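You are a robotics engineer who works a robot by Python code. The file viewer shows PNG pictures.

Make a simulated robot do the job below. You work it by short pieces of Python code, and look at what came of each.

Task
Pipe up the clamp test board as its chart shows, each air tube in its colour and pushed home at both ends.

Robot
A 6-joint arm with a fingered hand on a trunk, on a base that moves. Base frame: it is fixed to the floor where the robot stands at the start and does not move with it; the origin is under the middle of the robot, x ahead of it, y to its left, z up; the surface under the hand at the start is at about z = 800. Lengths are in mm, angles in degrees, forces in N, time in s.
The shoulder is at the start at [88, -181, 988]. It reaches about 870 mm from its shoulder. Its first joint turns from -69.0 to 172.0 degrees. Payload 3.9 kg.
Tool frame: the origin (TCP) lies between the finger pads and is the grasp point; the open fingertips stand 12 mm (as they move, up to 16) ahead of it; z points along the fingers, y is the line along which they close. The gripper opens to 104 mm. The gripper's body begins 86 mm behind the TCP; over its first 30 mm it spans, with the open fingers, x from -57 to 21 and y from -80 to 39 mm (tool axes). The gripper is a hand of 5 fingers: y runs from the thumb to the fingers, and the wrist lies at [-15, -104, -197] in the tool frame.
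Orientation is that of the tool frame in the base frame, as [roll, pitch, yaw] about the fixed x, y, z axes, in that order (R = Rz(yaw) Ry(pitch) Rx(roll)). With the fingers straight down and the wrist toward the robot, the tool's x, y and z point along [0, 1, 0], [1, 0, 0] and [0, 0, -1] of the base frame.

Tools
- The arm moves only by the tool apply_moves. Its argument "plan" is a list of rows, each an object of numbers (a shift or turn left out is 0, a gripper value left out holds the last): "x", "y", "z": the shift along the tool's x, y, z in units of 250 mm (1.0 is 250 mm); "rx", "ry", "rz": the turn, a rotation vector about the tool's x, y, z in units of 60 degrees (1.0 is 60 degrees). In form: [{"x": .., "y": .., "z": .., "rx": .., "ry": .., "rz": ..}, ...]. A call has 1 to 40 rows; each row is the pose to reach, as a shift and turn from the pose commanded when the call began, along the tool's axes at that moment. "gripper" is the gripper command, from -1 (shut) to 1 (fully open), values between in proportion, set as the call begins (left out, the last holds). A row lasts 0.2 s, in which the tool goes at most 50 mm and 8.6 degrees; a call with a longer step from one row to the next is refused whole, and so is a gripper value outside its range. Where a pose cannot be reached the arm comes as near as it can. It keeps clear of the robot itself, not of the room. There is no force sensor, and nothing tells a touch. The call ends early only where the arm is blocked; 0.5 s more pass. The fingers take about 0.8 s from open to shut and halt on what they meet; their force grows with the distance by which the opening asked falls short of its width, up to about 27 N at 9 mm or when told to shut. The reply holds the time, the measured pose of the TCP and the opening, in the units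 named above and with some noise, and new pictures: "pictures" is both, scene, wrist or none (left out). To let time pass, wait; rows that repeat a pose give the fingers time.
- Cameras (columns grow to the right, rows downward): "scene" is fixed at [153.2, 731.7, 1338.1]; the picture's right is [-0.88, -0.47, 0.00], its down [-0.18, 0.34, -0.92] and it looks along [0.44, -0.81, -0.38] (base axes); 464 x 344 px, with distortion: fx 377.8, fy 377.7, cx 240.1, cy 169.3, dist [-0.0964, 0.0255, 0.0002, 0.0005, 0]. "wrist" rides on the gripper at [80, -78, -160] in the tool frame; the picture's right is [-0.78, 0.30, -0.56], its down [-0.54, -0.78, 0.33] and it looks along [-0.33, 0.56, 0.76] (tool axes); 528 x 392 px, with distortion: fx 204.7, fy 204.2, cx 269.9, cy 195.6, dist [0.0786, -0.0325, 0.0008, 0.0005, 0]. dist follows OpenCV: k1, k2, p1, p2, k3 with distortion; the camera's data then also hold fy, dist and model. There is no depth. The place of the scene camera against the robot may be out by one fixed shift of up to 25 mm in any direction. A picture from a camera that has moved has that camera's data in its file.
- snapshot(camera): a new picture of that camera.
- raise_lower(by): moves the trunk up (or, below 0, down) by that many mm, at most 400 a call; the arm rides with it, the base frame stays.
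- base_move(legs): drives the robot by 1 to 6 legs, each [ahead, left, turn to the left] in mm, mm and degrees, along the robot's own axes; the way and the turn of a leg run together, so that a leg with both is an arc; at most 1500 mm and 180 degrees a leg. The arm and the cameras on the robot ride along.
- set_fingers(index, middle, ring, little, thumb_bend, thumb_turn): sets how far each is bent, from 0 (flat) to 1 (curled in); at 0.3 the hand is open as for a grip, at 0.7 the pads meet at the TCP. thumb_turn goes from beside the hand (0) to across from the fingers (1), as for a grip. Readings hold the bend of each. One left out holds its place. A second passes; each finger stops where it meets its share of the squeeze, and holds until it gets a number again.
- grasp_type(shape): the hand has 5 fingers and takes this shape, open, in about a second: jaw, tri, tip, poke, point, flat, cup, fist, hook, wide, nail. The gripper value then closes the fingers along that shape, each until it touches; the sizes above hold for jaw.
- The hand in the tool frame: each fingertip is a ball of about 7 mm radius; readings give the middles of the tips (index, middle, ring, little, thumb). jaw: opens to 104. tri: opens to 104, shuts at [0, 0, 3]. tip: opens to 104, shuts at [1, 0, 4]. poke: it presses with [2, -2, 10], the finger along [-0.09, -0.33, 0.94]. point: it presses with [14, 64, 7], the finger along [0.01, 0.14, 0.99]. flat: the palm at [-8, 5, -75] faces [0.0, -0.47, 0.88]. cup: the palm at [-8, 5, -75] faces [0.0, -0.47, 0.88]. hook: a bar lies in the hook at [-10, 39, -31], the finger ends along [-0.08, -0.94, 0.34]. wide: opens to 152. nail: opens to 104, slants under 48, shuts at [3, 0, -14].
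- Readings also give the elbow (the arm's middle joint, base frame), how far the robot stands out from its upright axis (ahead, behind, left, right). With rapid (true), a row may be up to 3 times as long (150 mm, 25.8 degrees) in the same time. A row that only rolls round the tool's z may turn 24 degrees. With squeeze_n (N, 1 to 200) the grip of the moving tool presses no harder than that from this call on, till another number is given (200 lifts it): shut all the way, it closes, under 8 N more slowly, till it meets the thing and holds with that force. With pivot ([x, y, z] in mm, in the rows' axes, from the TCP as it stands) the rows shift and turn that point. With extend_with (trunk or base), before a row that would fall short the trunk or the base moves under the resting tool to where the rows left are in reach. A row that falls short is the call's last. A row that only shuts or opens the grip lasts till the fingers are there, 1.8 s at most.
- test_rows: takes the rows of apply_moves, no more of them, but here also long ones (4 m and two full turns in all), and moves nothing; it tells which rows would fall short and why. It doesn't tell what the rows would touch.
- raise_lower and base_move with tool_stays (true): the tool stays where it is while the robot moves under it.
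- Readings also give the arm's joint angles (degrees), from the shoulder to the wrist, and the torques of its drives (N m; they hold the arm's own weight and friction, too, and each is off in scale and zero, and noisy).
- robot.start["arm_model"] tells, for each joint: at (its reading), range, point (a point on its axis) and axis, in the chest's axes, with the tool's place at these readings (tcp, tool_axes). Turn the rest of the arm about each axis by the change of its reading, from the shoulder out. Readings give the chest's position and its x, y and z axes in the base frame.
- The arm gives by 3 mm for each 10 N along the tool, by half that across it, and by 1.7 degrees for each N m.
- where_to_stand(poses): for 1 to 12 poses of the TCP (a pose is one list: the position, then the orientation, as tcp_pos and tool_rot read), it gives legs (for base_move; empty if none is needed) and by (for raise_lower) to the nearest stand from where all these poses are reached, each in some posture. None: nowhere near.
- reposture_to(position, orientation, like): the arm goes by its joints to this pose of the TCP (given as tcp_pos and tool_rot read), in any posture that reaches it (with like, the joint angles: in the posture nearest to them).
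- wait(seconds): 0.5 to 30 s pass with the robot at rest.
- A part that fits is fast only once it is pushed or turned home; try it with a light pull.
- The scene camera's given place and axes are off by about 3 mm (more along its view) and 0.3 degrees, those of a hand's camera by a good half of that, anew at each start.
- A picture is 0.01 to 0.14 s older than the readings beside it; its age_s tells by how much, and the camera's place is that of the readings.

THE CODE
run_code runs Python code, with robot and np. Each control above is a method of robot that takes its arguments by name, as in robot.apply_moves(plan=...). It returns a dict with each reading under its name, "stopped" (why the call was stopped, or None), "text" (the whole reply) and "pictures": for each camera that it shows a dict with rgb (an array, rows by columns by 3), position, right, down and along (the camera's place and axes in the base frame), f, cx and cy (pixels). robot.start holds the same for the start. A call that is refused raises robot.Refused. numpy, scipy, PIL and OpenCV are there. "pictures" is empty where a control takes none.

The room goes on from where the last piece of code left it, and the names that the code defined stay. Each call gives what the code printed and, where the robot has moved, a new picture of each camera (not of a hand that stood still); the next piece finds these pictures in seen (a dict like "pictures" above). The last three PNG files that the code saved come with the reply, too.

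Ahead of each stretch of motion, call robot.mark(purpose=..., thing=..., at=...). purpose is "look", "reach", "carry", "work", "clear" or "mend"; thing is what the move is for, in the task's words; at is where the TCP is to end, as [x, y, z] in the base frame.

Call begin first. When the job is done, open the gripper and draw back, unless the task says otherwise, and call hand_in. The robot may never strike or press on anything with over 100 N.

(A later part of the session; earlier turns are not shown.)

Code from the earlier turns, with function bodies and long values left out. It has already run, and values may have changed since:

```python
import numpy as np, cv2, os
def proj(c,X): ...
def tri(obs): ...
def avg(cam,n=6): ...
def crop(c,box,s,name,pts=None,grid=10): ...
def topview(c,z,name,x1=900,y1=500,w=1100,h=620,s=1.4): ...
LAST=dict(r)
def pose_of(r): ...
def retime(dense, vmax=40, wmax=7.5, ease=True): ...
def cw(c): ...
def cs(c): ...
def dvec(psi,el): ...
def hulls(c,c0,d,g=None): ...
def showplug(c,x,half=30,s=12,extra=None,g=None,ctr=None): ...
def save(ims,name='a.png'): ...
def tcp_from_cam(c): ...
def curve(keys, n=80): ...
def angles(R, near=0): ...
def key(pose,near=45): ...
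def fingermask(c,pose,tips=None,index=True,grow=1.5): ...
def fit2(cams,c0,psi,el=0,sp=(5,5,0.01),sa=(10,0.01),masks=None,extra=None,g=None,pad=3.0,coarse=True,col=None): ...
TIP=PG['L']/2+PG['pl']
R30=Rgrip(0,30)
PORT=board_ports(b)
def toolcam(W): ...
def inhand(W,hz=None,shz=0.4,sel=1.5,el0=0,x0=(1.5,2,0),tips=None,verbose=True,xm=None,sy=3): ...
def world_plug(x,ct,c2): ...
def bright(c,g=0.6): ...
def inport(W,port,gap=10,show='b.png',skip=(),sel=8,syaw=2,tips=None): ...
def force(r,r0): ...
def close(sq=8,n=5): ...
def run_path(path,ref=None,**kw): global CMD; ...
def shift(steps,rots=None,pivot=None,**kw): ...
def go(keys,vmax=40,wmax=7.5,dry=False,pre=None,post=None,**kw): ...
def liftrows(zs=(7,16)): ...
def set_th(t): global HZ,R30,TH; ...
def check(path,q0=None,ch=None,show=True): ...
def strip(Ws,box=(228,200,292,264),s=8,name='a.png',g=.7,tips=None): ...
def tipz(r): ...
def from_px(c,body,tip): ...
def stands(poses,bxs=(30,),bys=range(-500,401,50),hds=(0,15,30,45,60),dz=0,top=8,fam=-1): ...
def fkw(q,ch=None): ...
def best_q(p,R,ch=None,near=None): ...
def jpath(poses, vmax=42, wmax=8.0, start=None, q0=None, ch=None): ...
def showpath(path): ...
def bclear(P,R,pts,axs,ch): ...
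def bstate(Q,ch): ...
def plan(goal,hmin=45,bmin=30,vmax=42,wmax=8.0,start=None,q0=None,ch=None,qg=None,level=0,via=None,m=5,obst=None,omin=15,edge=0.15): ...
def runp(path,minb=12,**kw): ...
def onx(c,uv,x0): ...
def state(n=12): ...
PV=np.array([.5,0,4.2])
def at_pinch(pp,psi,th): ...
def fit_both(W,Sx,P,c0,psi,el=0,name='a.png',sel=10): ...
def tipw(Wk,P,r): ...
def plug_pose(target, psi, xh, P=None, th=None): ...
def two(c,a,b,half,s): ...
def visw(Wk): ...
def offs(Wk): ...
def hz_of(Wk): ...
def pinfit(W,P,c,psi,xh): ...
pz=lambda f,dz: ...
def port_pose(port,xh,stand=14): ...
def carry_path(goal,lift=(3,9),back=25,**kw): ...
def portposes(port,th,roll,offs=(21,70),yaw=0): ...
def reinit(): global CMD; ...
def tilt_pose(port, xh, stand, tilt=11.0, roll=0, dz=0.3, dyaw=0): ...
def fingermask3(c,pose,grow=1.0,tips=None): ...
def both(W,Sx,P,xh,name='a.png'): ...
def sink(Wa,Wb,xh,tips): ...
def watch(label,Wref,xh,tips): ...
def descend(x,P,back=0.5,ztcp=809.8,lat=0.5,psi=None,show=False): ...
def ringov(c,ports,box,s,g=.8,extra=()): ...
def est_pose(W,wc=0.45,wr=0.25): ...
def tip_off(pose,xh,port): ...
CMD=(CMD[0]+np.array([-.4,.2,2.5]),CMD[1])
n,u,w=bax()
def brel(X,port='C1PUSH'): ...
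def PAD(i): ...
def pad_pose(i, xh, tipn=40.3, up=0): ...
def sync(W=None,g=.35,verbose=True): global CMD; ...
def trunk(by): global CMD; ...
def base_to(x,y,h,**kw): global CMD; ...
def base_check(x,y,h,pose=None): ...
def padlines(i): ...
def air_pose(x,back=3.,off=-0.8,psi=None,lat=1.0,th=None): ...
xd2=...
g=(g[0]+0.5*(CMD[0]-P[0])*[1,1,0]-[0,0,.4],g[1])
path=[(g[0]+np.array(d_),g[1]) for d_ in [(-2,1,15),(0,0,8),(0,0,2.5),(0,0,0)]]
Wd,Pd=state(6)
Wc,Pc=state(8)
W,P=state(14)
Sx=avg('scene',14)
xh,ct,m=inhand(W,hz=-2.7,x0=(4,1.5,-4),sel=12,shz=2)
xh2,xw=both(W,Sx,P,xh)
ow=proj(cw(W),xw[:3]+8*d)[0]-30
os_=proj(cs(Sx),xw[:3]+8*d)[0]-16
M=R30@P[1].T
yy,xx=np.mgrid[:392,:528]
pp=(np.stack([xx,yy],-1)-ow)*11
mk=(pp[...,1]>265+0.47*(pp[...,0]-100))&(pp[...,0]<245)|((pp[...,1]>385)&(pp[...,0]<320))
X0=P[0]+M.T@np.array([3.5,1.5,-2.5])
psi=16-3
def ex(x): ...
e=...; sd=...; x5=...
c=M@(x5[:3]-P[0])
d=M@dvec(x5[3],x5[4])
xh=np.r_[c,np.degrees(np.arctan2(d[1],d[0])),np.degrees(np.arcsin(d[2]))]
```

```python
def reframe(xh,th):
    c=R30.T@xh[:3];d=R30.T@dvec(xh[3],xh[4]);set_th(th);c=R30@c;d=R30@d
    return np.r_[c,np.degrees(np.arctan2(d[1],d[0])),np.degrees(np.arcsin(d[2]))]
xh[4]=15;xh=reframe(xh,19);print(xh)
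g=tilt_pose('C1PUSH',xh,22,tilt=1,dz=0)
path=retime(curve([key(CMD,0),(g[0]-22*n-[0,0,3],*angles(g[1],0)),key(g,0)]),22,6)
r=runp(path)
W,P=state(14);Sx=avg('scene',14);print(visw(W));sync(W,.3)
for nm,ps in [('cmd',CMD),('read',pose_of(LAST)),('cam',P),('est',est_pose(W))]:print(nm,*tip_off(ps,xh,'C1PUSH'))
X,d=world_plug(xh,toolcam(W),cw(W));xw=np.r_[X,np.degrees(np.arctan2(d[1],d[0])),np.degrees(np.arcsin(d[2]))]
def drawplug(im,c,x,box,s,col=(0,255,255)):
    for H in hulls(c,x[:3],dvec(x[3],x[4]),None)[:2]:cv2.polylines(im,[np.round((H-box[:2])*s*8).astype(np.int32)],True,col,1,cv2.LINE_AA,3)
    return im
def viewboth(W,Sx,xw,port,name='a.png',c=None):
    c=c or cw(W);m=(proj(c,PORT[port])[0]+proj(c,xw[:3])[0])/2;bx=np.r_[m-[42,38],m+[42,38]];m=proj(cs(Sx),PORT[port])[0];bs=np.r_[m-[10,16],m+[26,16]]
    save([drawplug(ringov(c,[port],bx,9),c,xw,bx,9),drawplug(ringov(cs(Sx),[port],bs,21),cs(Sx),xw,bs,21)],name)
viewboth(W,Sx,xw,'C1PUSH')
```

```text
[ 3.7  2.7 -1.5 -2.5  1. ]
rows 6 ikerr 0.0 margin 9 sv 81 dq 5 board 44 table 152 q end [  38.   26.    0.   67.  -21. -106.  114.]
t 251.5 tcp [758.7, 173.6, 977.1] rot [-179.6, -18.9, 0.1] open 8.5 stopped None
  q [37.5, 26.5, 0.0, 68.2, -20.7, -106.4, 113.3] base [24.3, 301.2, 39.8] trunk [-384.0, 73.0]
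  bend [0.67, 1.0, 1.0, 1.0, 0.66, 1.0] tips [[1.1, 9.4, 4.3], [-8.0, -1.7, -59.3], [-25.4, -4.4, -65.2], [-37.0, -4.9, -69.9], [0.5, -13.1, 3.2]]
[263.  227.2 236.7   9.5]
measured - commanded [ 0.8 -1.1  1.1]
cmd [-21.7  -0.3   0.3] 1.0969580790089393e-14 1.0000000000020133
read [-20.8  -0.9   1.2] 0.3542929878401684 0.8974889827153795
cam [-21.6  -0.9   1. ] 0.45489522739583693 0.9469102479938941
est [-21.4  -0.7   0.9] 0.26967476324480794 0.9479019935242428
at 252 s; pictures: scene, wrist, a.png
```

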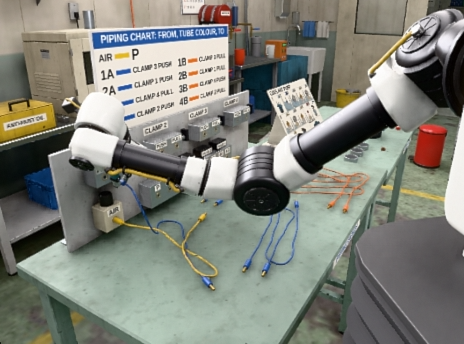

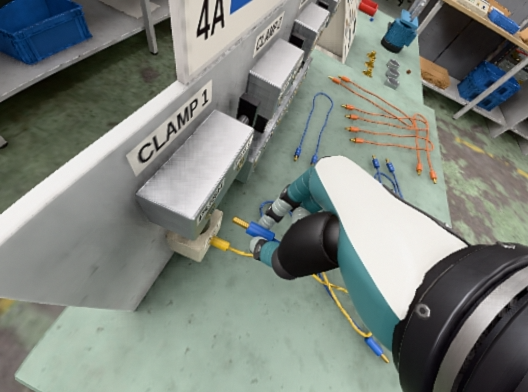

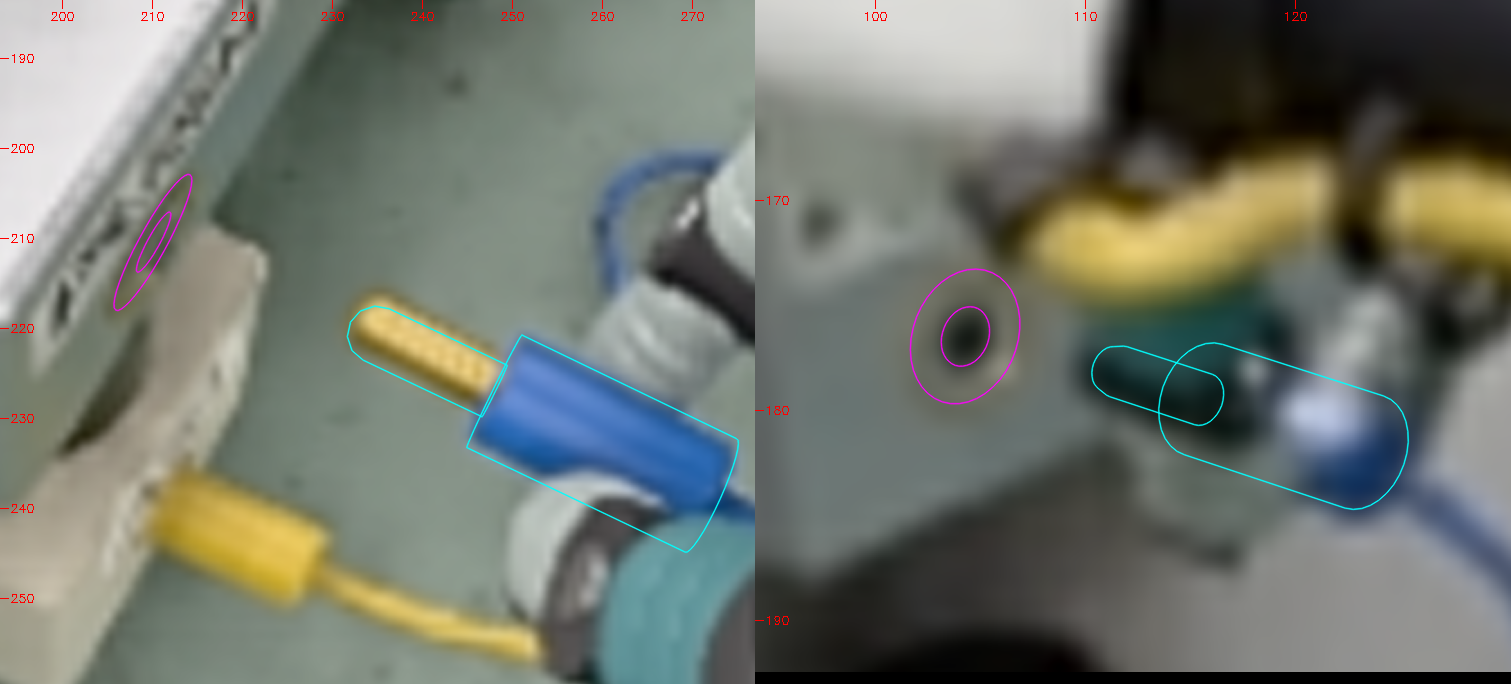

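```python
xh,ct,m=inhand(W,hz=-1.5,x0=(3.7,2.3,-4),el0=1,sel=1,shz=.3)
o,yw,el=tip_off(est_pose(W,.5,.3),xh,'C1PUSH');print(o,yw,el)
def enter(o,yw,xh,depth,de=0,first=4.0,**kw):
    pv=R30.T@(xh[:3]+(TIP-2.9)*dvec(xh[3],xh[4]));L=-o[0];l=-o[1];v=-o[2]
    steps=[];rots=[]
    if L>first+2:
        m=int(np.ceil((L-first)/9))
        for f in np.linspace(0,1,m+1)[1:]:steps.append(((L-first)*f,l*min(1,f*1.3),v*min(1,f*1.3)));rots.append((-yw*min(1,f*1.3),de*min(1,f*1.3)))
        s0=L-first
    else:s0=0
    m=max(1,int(np.ceil((L+depth-s0)/3)))
    for f in np.linspace(0,1,m+1)[1:]:steps.append((s0+(L+depth-s0)*f,l,v));rots.append((-yw,de))
    return shift(steps,rots,pv,**kw)
robot.mark(purpose='work',thing='blue air tube into CLAMP 1 PUSH',at=[float(v_) for v_ in PORT['C1PUSH']-[16,0,-2]])
W0_=W;tips2=LAST['fingertips'];r=enter(o,yw,xh,3.0);rf=r
W6=avg('wrist',12);print(visw(W6))
for nm,ps in [('cmd',CMD),('read',pose_of(LAST)),('cam',tcp_from_cam(W6)),('est',est_pose(W6))]:print(nm,*tip_off(ps,xh,'C1PUSH'))
sink(W0_,W6,xh,tips2);strip([W0_,W6],(222,203,288,260),11,'a.png')
```

```text
in hand [ 4.2  2.6 -1.5 -5.5  1. ] tip [33.  -0.2 -1. ] e 6.9
[-20.9  -2.2   0.9] -2.8066479037790595 0.9709711971385736
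[263.  227.1 236.6   9.5]
cmd [ 2.6  0.5 -0.6] -0.26962355589962156 1.0342952077267928
read [ 4.6  1.2 -0.1] -0.12203471531218589 0.911871502549728
cam [ 3.   0.8 -0.2] 0.042230045979927 0.7220261671341507
est [ 3.3  0.8 -0.3] -0.11659154109712988 0.8892689742916418
{'front': [0.4, -0.2], 'pin': [2.8, 0.9], 'idx': [0.1, 0.1], 'th': [-0.2, -0.1]}
at 253 s; pictures: scene, wrist, a.png
```

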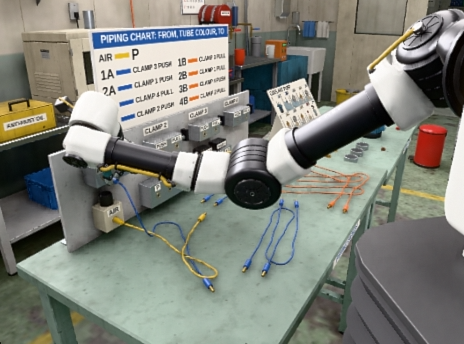

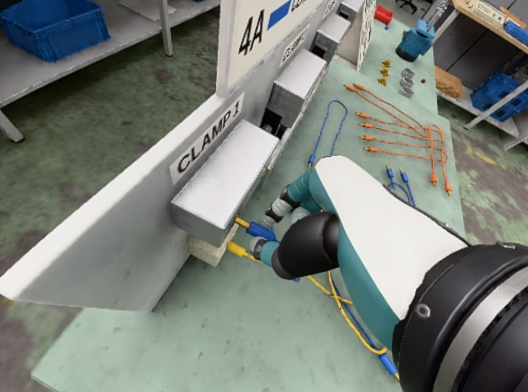

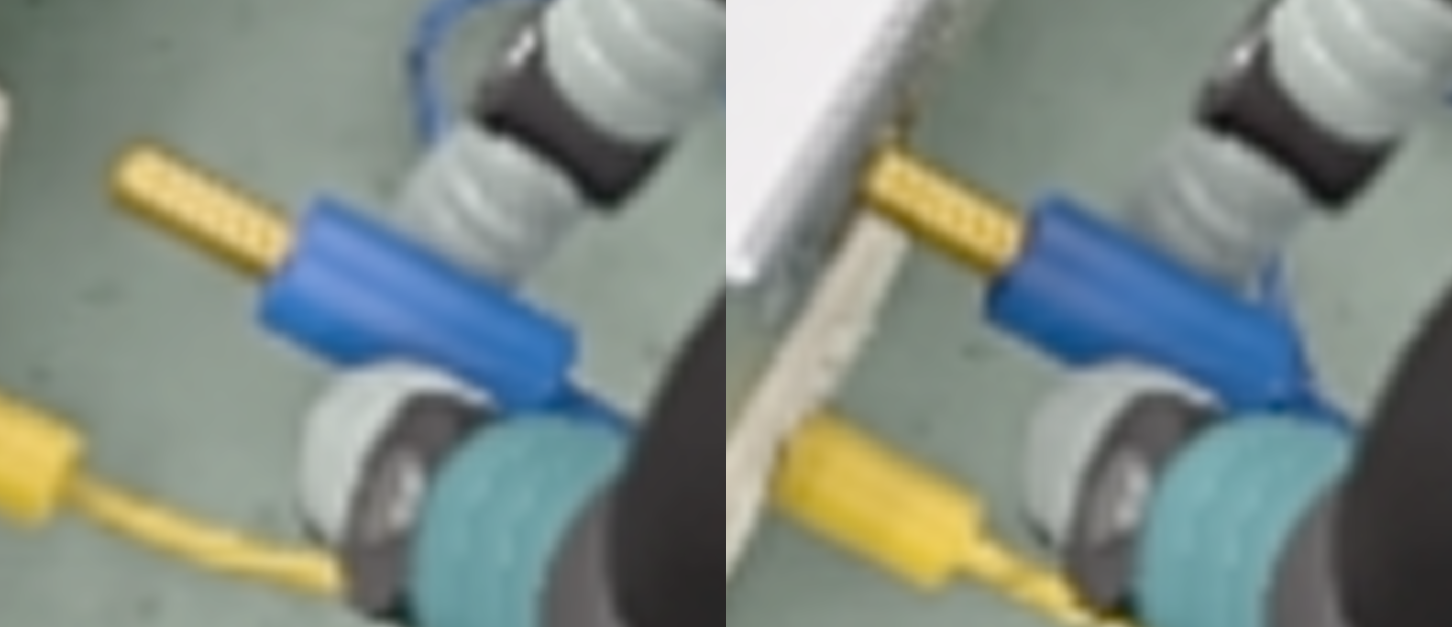

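```python
def gapnow(W,port,xh0,verbose=True):
    # axial place of the plug in the hand from the picture, then its gap to the port face
    ps=est_pose(W,.6,.4);ct=toolcam(W);M=R30@ps[1].T;a,b_=proj(ct,[M@(PORT[port]-ps[0]),M@(PORT[port]-10*n-ps[0])]);e_=(b_-a)/np.linalg.norm(b_-a)
    yy,xx=np.mgrid[:392,:528];mk=((xx-a[0])*e_[0]+(yy-a[1])*e_[1])<2.0
    x,ct,m=inhand(W,hz=xh0[2],x0=(xh0[0],xh0[1],xh0[3]),el0=xh0[4],sel=1,shz=.3,xm=mk,verbose=False)
    o,yw,el=tip_off(ps,x,port)
    if verbose:print('in hand',x,'depth %.1f'%o[0],'tip off',o[1:],'yaw %.1f'%yw,'visw %.1f'%visw(W)[3])
    return x,o
r=shift([(0,-.3,0),(0,-.5,0),(2,-.6,0),(4,-.6,0),(5.5,-.6,0)],gripper=-1,squeeze_n=14);print(force(r,rf),[r['fingertips'][j] for j in (0,4)],r['opening'])
W7=avg('wrist',10);x7,o=gapnow(W7,'C1PUSH',xh)
strip([W6,W7],(222,203,288,260),11,'a.png')
```

```text
[4.4 1.1 0.4] [[0.9, 8.7, 3.9], [-1.0, -12.2, 2.9]] 8.0
in hand [ 2.   2.5 -1.5 -1.8  1. ] depth 4.8 tip off [-0.1 -0.4] yaw 3.6 visw 8.5
at 254 s; pictures: scene, wrist, a.png
```

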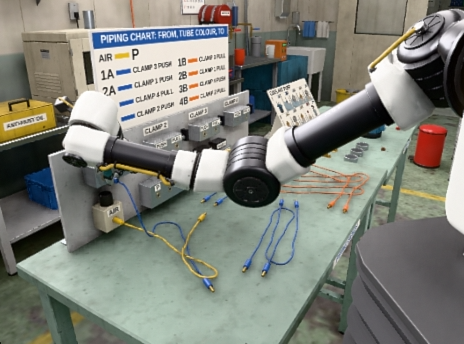

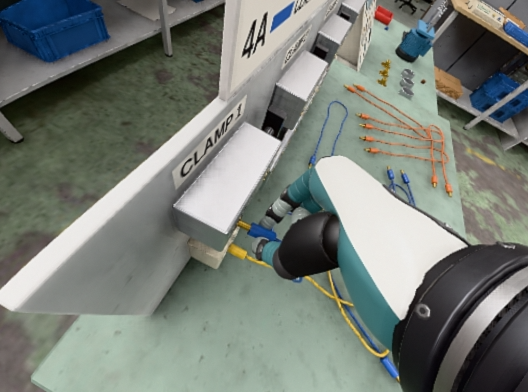

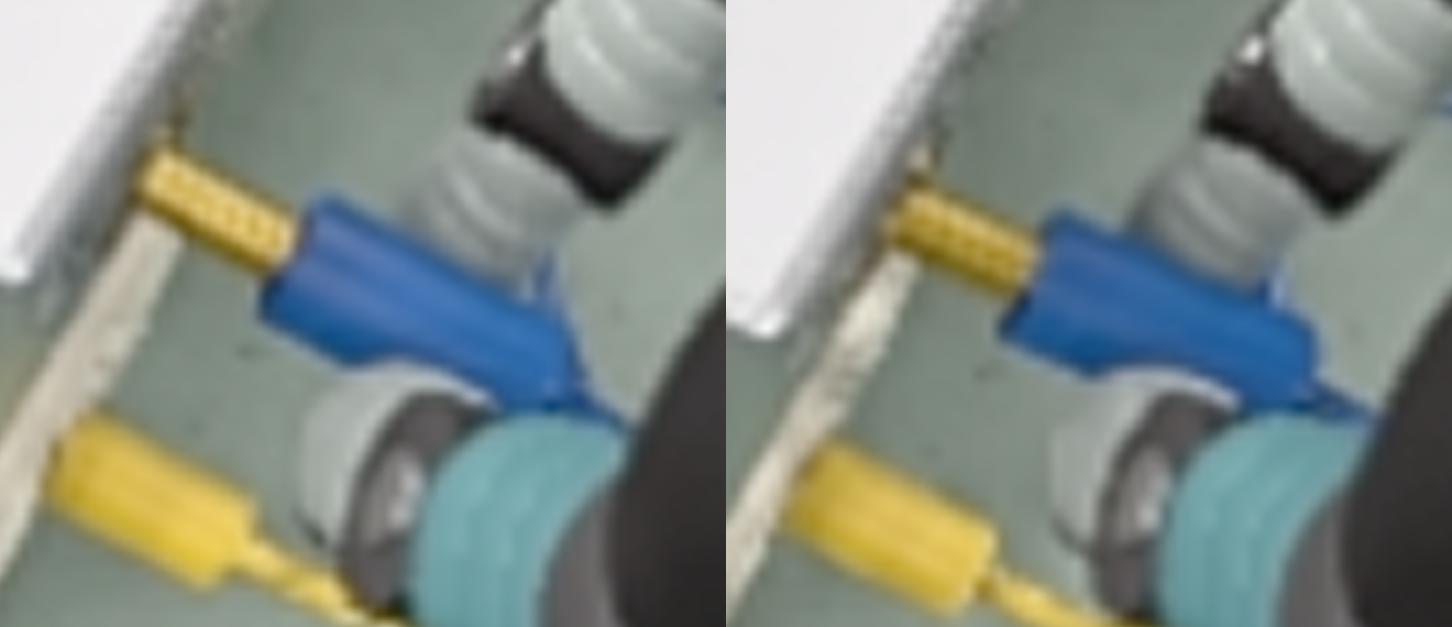

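```python
r=shift([(.5,0,0),(2,0,0),(4,0,0),(6,0,0),(8,0,0)],[(-1,0),(-2,0),(-3,0),(-4,0),(-5,0)],PV,gripper=-1,squeeze_n=22);print(force(r,rf),[r['fingertips'][j] for j in (0,4)],r['opening'])
W8=avg('wrist',10);x8,o=gapnow(W8,'C1PUSH',x7)
strip([W7,W8],(222,203,288,260),11,'a.png')
```

```text
[13.3  2.3  0.8] [[0.9, 8.7, 3.9], [-4.1, -10.4, 2.1]] 6.1
in hand [-0.4  2.1 -1.5  5.1  1. ] depth 5.8 tip off [ 0.2 -1.5] yaw 5.5 visw 7.8
at 256 s; pictures: scene, wrist, a.png
```

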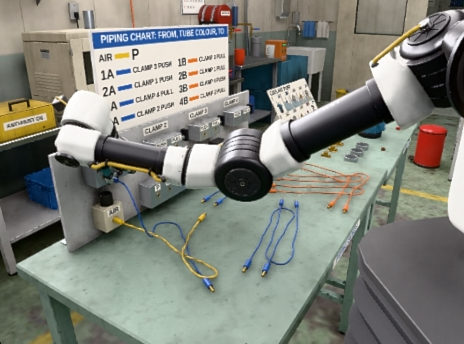

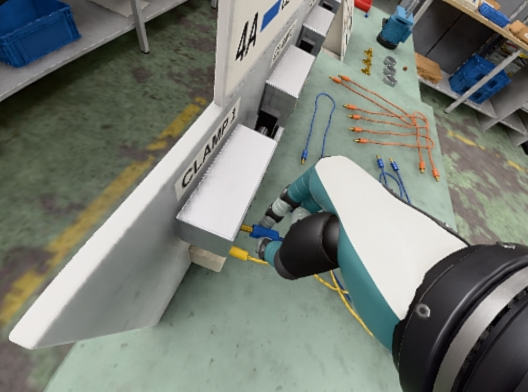

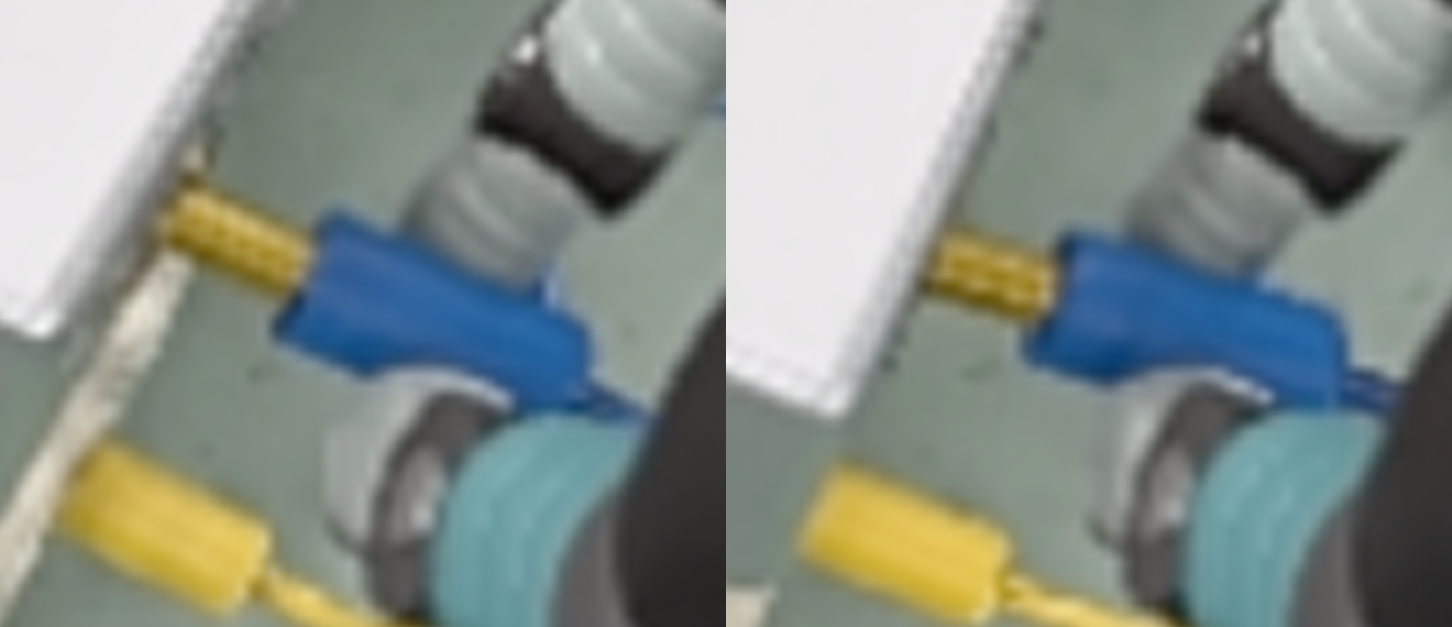

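```python
def lineerr(W,port,x):
    # how far the body's centre is off the bore's axis (left, up)
    ps=est_pose(W,.6,.4);M=ps[1]@R30.T;c=ps[0]+M@x[:3]-PORT[port];return np.array([c@n+TIP,c@u,c@w])
print(lineerr(W8,'C1PUSH',x8))
r=shift([(0,1.2,.6),(0,2.4,1.2),(0,3.2,1.6)]);print(force(r,rf),[r['fingertips'][j] for j in (0,4)],r['opening'])
W9=avg('wrist',10);x9,o=gapnow(W9,'C1PUSH',x8);print(lineerr(W9,'C1PUSH',x9))
strip([W8,W9],(222,203,288,260),11,'a.png')
```

```text
[ 5.9 -2.3 -1.8]
[8.4 2.4 1.2] [[0.8, 9.8, 3.1], [-1.2, -11.0, 1.8]] 6.0
in hand [ 1.7  1.7 -1.5 -0.1  1. ] depth 10.3 tip off [0.6 1. ] yaw 0.3 visw 8.7
[10.3  0.5  0.6]
at 257 s; pictures: scene, wrist, a.png
```

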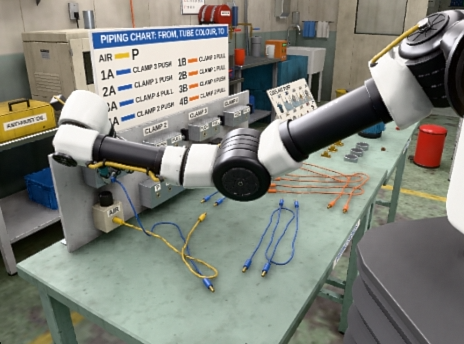

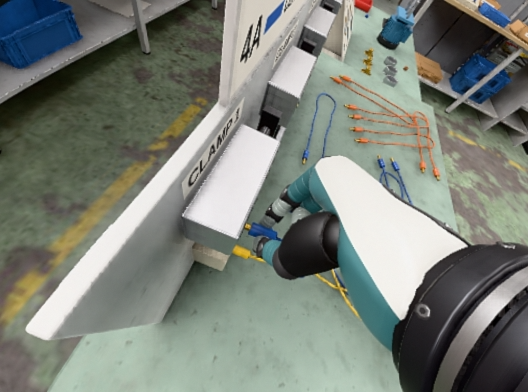

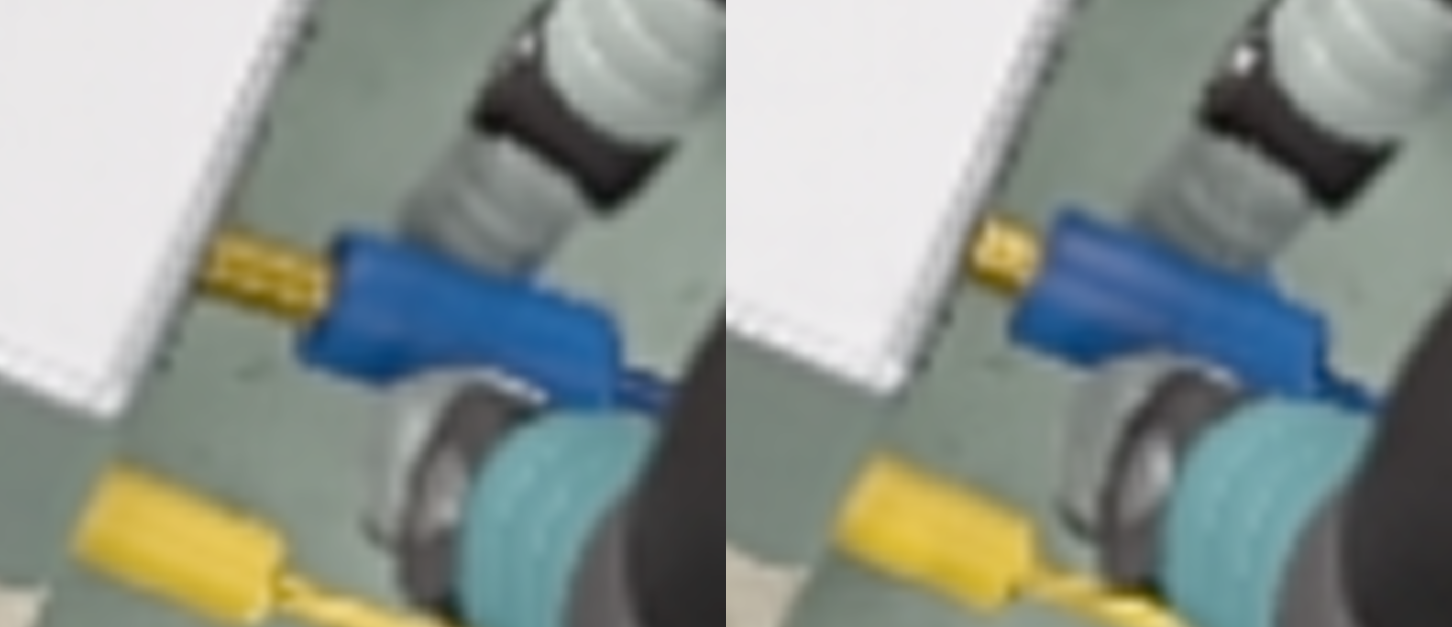

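```python
r=shift([(1,.1,0),(3,.4,.1),(5,.7,.3),(7,1.1,.4),(8.5,1.4,.5)],gripper=-1,squeeze_n=27);print(force(r,rf),[r['fingertips'][j] for j in (0,4)],r['opening'])
W10=avg('wrist',10);x10,o=gapnow(W10,'C1PUSH',x9);print(lineerr(W10,'C1PUSH',x10))
strip([W9,W10],(222,203,288,260),11,'a.png')
```

```text
[11.5  3.   1.7] [[0.8, 9.8, 3.1], [0.2, -10.1, 1.9]] 5.7
in hand [ 1.1  1.  -1.5  0.   1. ] depth 16.3 tip off [1.4 1.8] yaw 0.2 visw 8.3
[16.3  1.2  1.5]
at 258 s; pictures: scene, wrist, a.png
```

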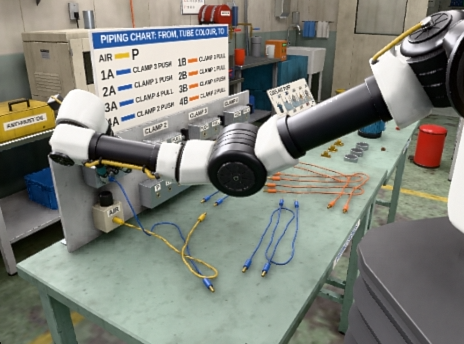

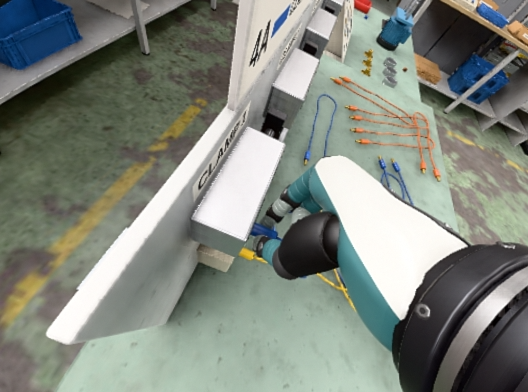

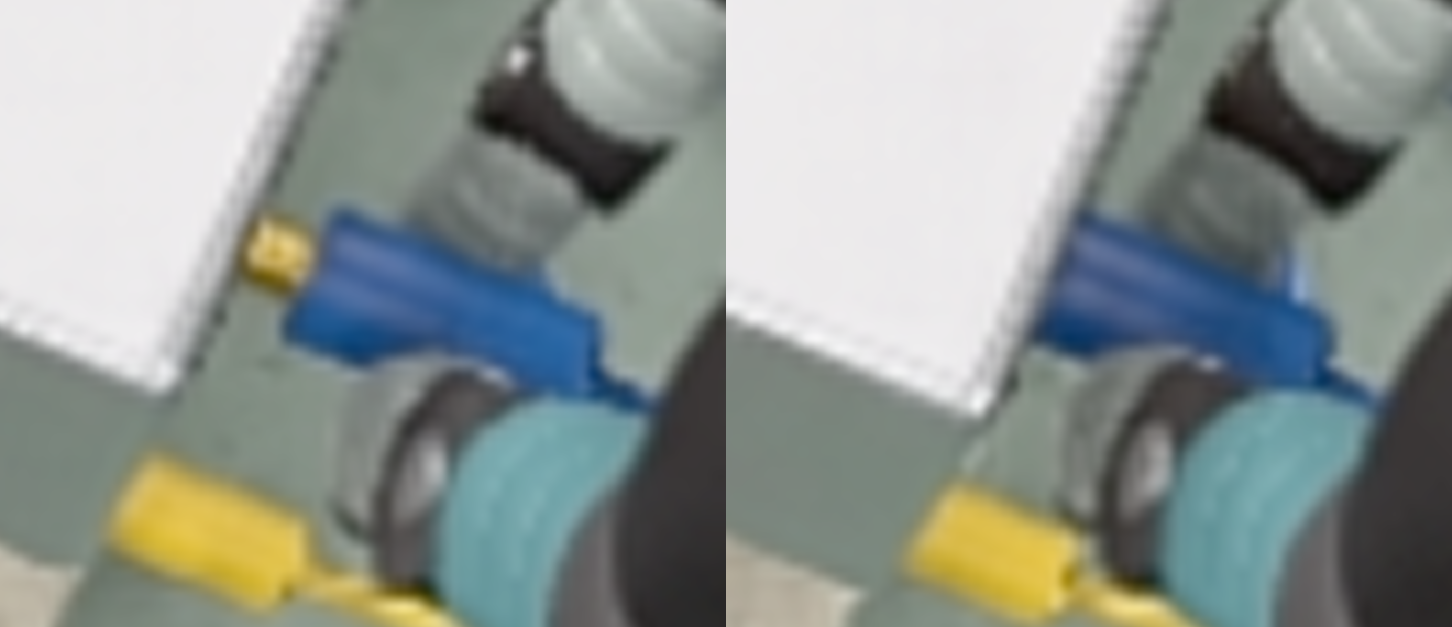

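```python
r=shift([(1.5,0,-.3),(3,0,-.5)]);print('press',force(r,rf));Wa=avg('wrist',8);xa_,o=gapnow(Wa,'C1PUSH',x10)
r=shift([(-5,-1,-.3),(-10,-2.2,-.8),(-14,-3.2,-1.2),(-16,-3.8,-1.4)]);print('pull',force(r,rf));Wb=avg('wrist',8);xb_,o=gapnow(Wb,'C1PUSH',xh);print(lineerr(Wb,'C1PUSH',xb_))
strip([W10,Wa,Wb],(228,203,288,260),8,'a.png')
```

```text
press [15.9  1.6  0.6]
in hand [-0.2  0.6 -1.5 -3.5  1. ] depth 17.5 tip off [-1.4  1. ] yaw -3.3 visw 5.3
pull [-11.4  -0.8  -0.3]
in hand [ 2.3  0.9 -1.5  5.   1. ] depth 14.9 tip off [2.8 1.9] yaw 5.5 visw 8.5
[15.1  0.3  1.3]
at 260 s; pictures: scene, wrist, a.png
```

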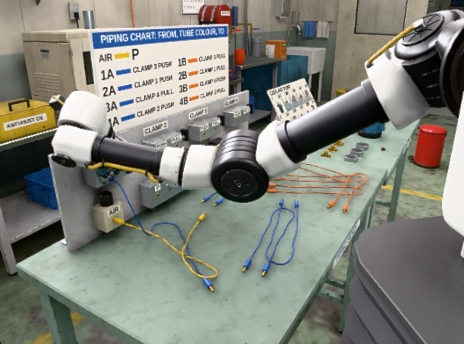

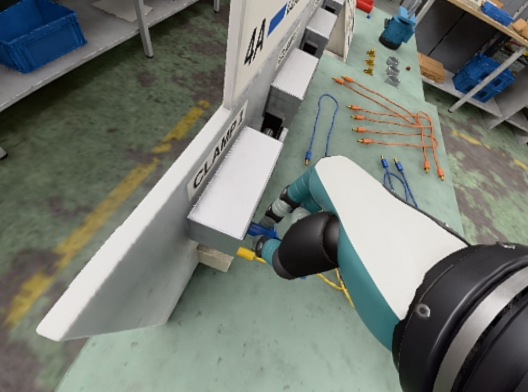

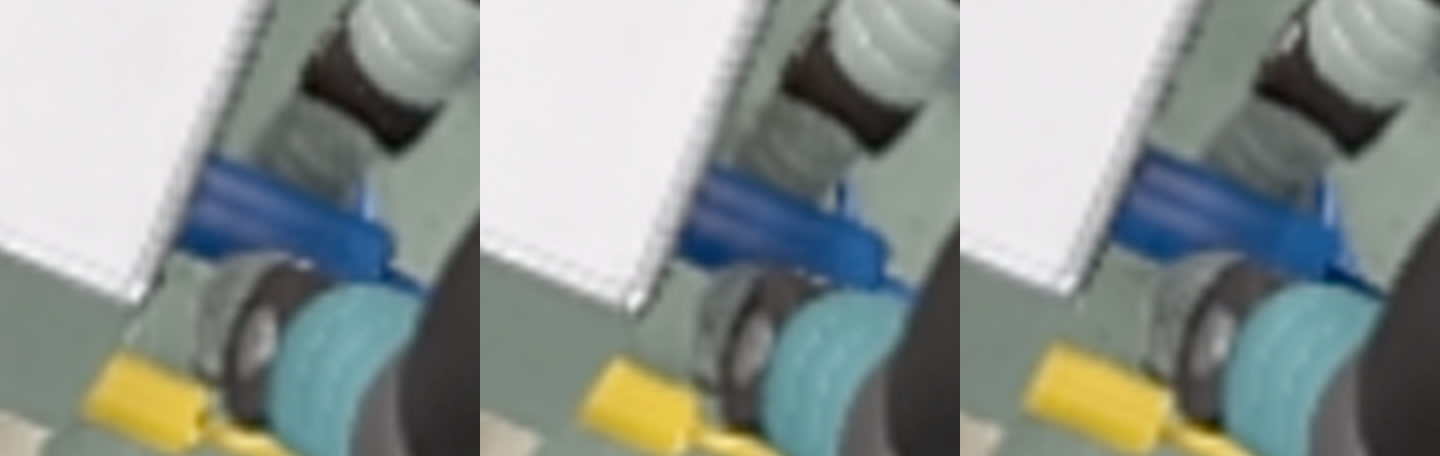

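```python
robot.mark(purpose='clear',thing='blue air tube in CLAMP 1 PUSH',at=[750.,178.,1000.])
r=shift([(2.5,0,0),(3.5,0,0),(3.5,0,1)],gripper=-0.55,squeeze_n=8)
r=go([(CMD[0]+[-4,0,20],-3,24,0),(CMD[0]+[-42,-6,28],-3,36,0)],vmax=22,wmax=6)
W=avg('wrist',10);sync(W,.4);I=inport(W,'C1PUSH',gap=1)
S=avg('scene',8);crop(S,(0,0,464,344),3,'a.png',None,50)
print(robot.start['text'][:1200])
```

```text
rows 4 ikerr 0.0 margin 12 sv 72 dq 11 board 12 table 173 q end [  29.   27.    0.   81.  -26. -103.  125.]
t 262.5 tcp [753.6, 165.1, 1006.0] rot [-179.5, -36.1, -2.8] open 25.2 stopped None
  q [28.0, 27.5, 0.0, 82.5, -25.6, -103.3, 125.2] base [24.3, 301.2, 39.8] trunk [-384.0, 73.0]
  bend [0.6, 0.93, 0.95, 0.96, 0.6, 1.0] tips [[0.0, 18.8, 3.8], [-9.5, -4.6, -47.9], [-24.9, -6.4, -55.2], [-36.6, -8.1, -61.2], [-0.2, -20.4, 2.6]]
measured - commanded [ 1.2 -2.3  0.8]
pnp [ 0.1 -0.4  0.  -0.  -0.  -0. ] {'C1PULL': [0.0, -0.0]}
front (in,left,up) [-0.4  0.4 -0. ] yaw 0.2 el -0.4 e 6.8 | centre in level frame [ 34.7  12.4 -42.1]
time_s: 0.0
tcp_pos: [458.0, -403.5, 1127.9]
tool_rot: [-180.0, -0.2, 89.9]
opening: 103.8
shape: jaw
bend: [0.3, 0.3, 0.3, 0.3, 0.3, 0.97]
fingertips: [[6.5, 57.6, 2.7], [-11.4, 58.4, 3.7], [-27.6, 59.3, 0.0], [-42.3, 56.3, -19.3], [0.4, -59.3, 2.1]]
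joint angles: [31.8, 146.8, 0.0, 98.9, 144.2, -60.0, 5.6]
joint torques: [5.56, 8.44, -0.09, -5.83, -0.9, 0.73, 0.04]
elbow: [49.3, -364.4, 1262.8]
trunk travel left (down, up): [-114.0, 343.0]
robot x, y, heading: [-1.8, -0.3, -0.1]
stands out: [534.0, 284.0, 284.0, 466.0]
chest position: [53.0, -3.4, 999.2]
chest axes: [[0.9533, 0.001, -0.3021], [0.0, 1.0, 0.0033], [0.3022, -0.0031, 0.9533]]
at 262 s; pictures: scene, wrist, b.png, a.png
```

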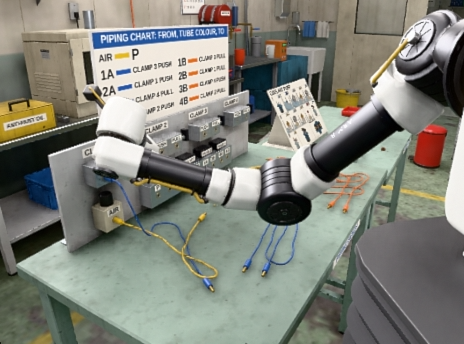

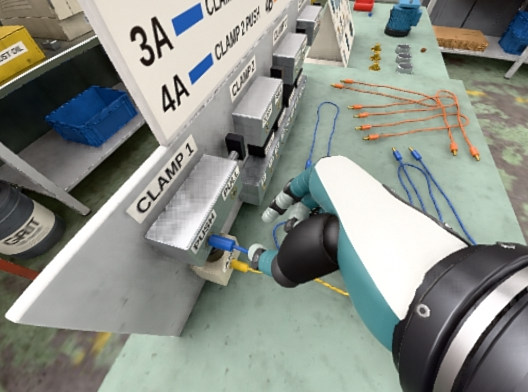

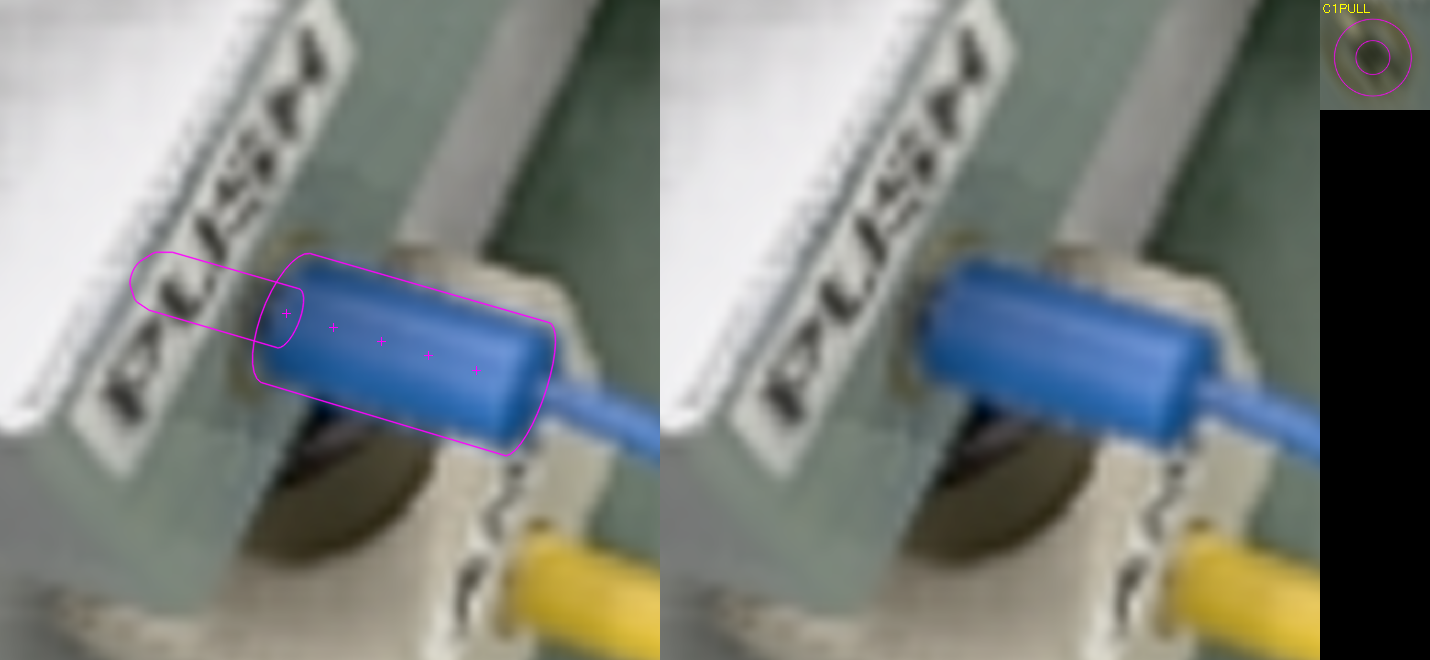

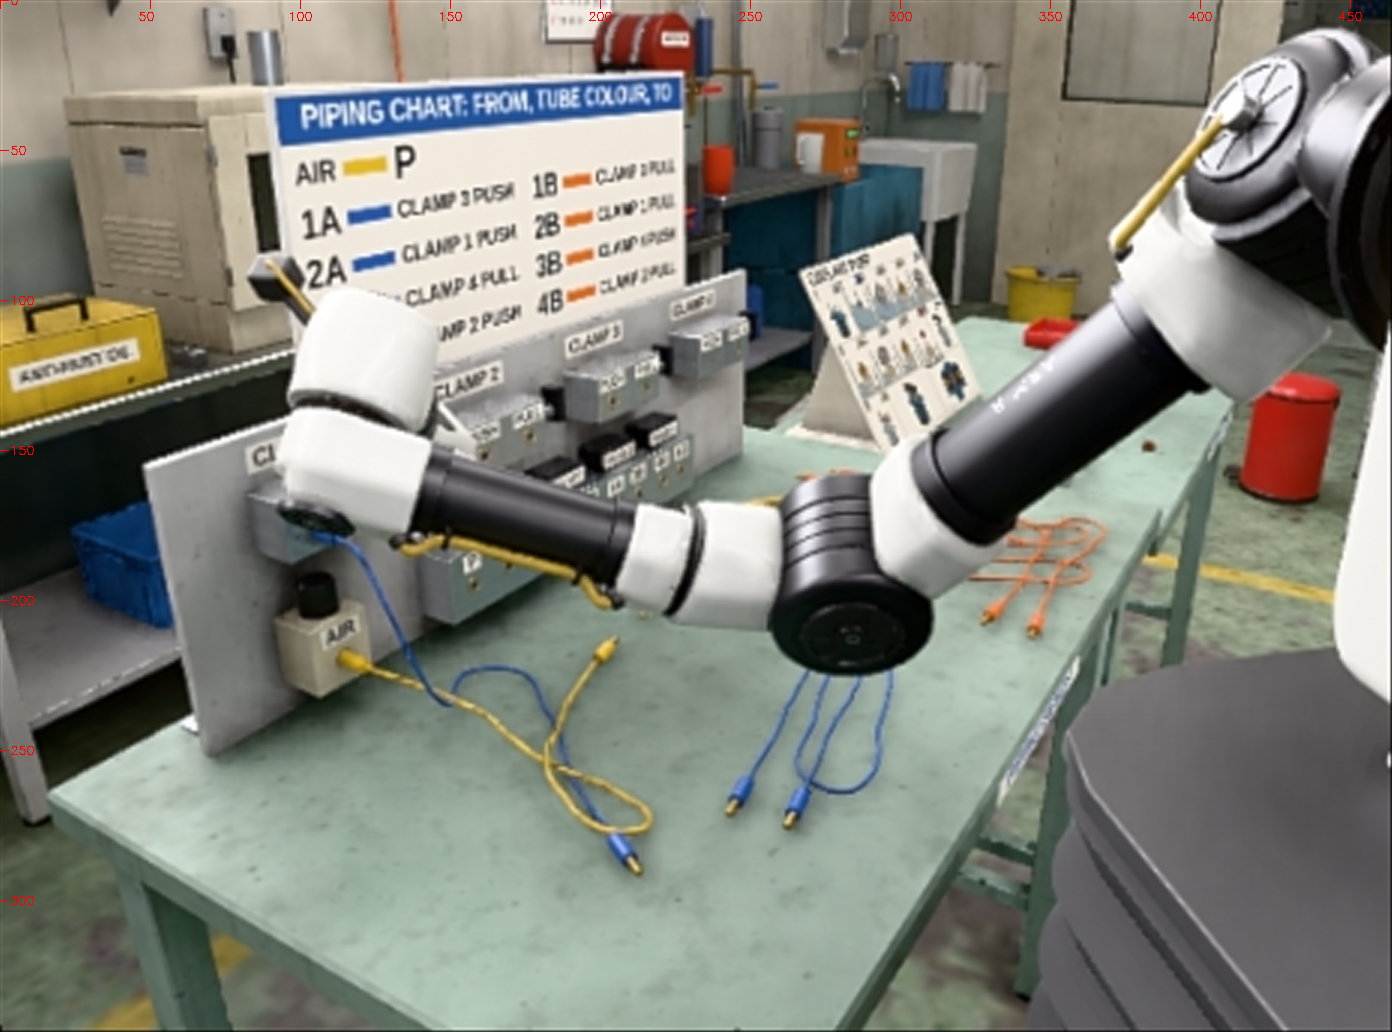

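```python
import time, inspect
Sx=avg('scene',10);W,P=state(8)
crop(bright(cs(Sx),.8),(0,0,464,344),3,'a.png',None,20)
crop(bright(cw(W),.8),(0,0,528,392),2.6,'b.png',None,20)
topview(bright(cs(Sx),.8),803,'c.png')
print(LAST['text'])
```

```text
time_s: 262.5
tcp_pos: [753.6, 165.1, 1006.0]
tool_rot: [-179.5, -36.1, -2.8]
opening: 25.2
shape: tip
bend: [0.6, 0.93, 0.95, 0.96, 0.6, 1.0]
fingertips: [[0.0, 18.8, 3.8], [-9.5, -4.6, -47.9], [-24.9, -6.4, -55.2], [-36.6, -8.1, -61.2], [-0.2, -20.4, 2.6]]
joint angles: [28.0, 27.5, 0.0, 82.5, -25.6, -103.3, 125.2]
joint torques: [14.01, 7.77, 0.12, 5.31, -1.33, 0.08, -0.05]
elbow: [368.3, 155.9, 1036.4]
joints allow a turn about the tool's z of: [30.0, -110.0]
trunk travel left (down, up): [-384.0, 73.0]
robot x, y, heading: [24.3, 301.2, 39.8]
stands out: [509.0, 319.0, 285.0, 599.0]
chest position: [9.1, 283.5, 1280.0]
chest axes: [[0.7691, 0.6389, -0.0164], [-0.639, 0.7692, 0.0034], [0.0147, 0.0079, 0.9999]]
at 262 s; pictures: a.png, b.png, c.png
```

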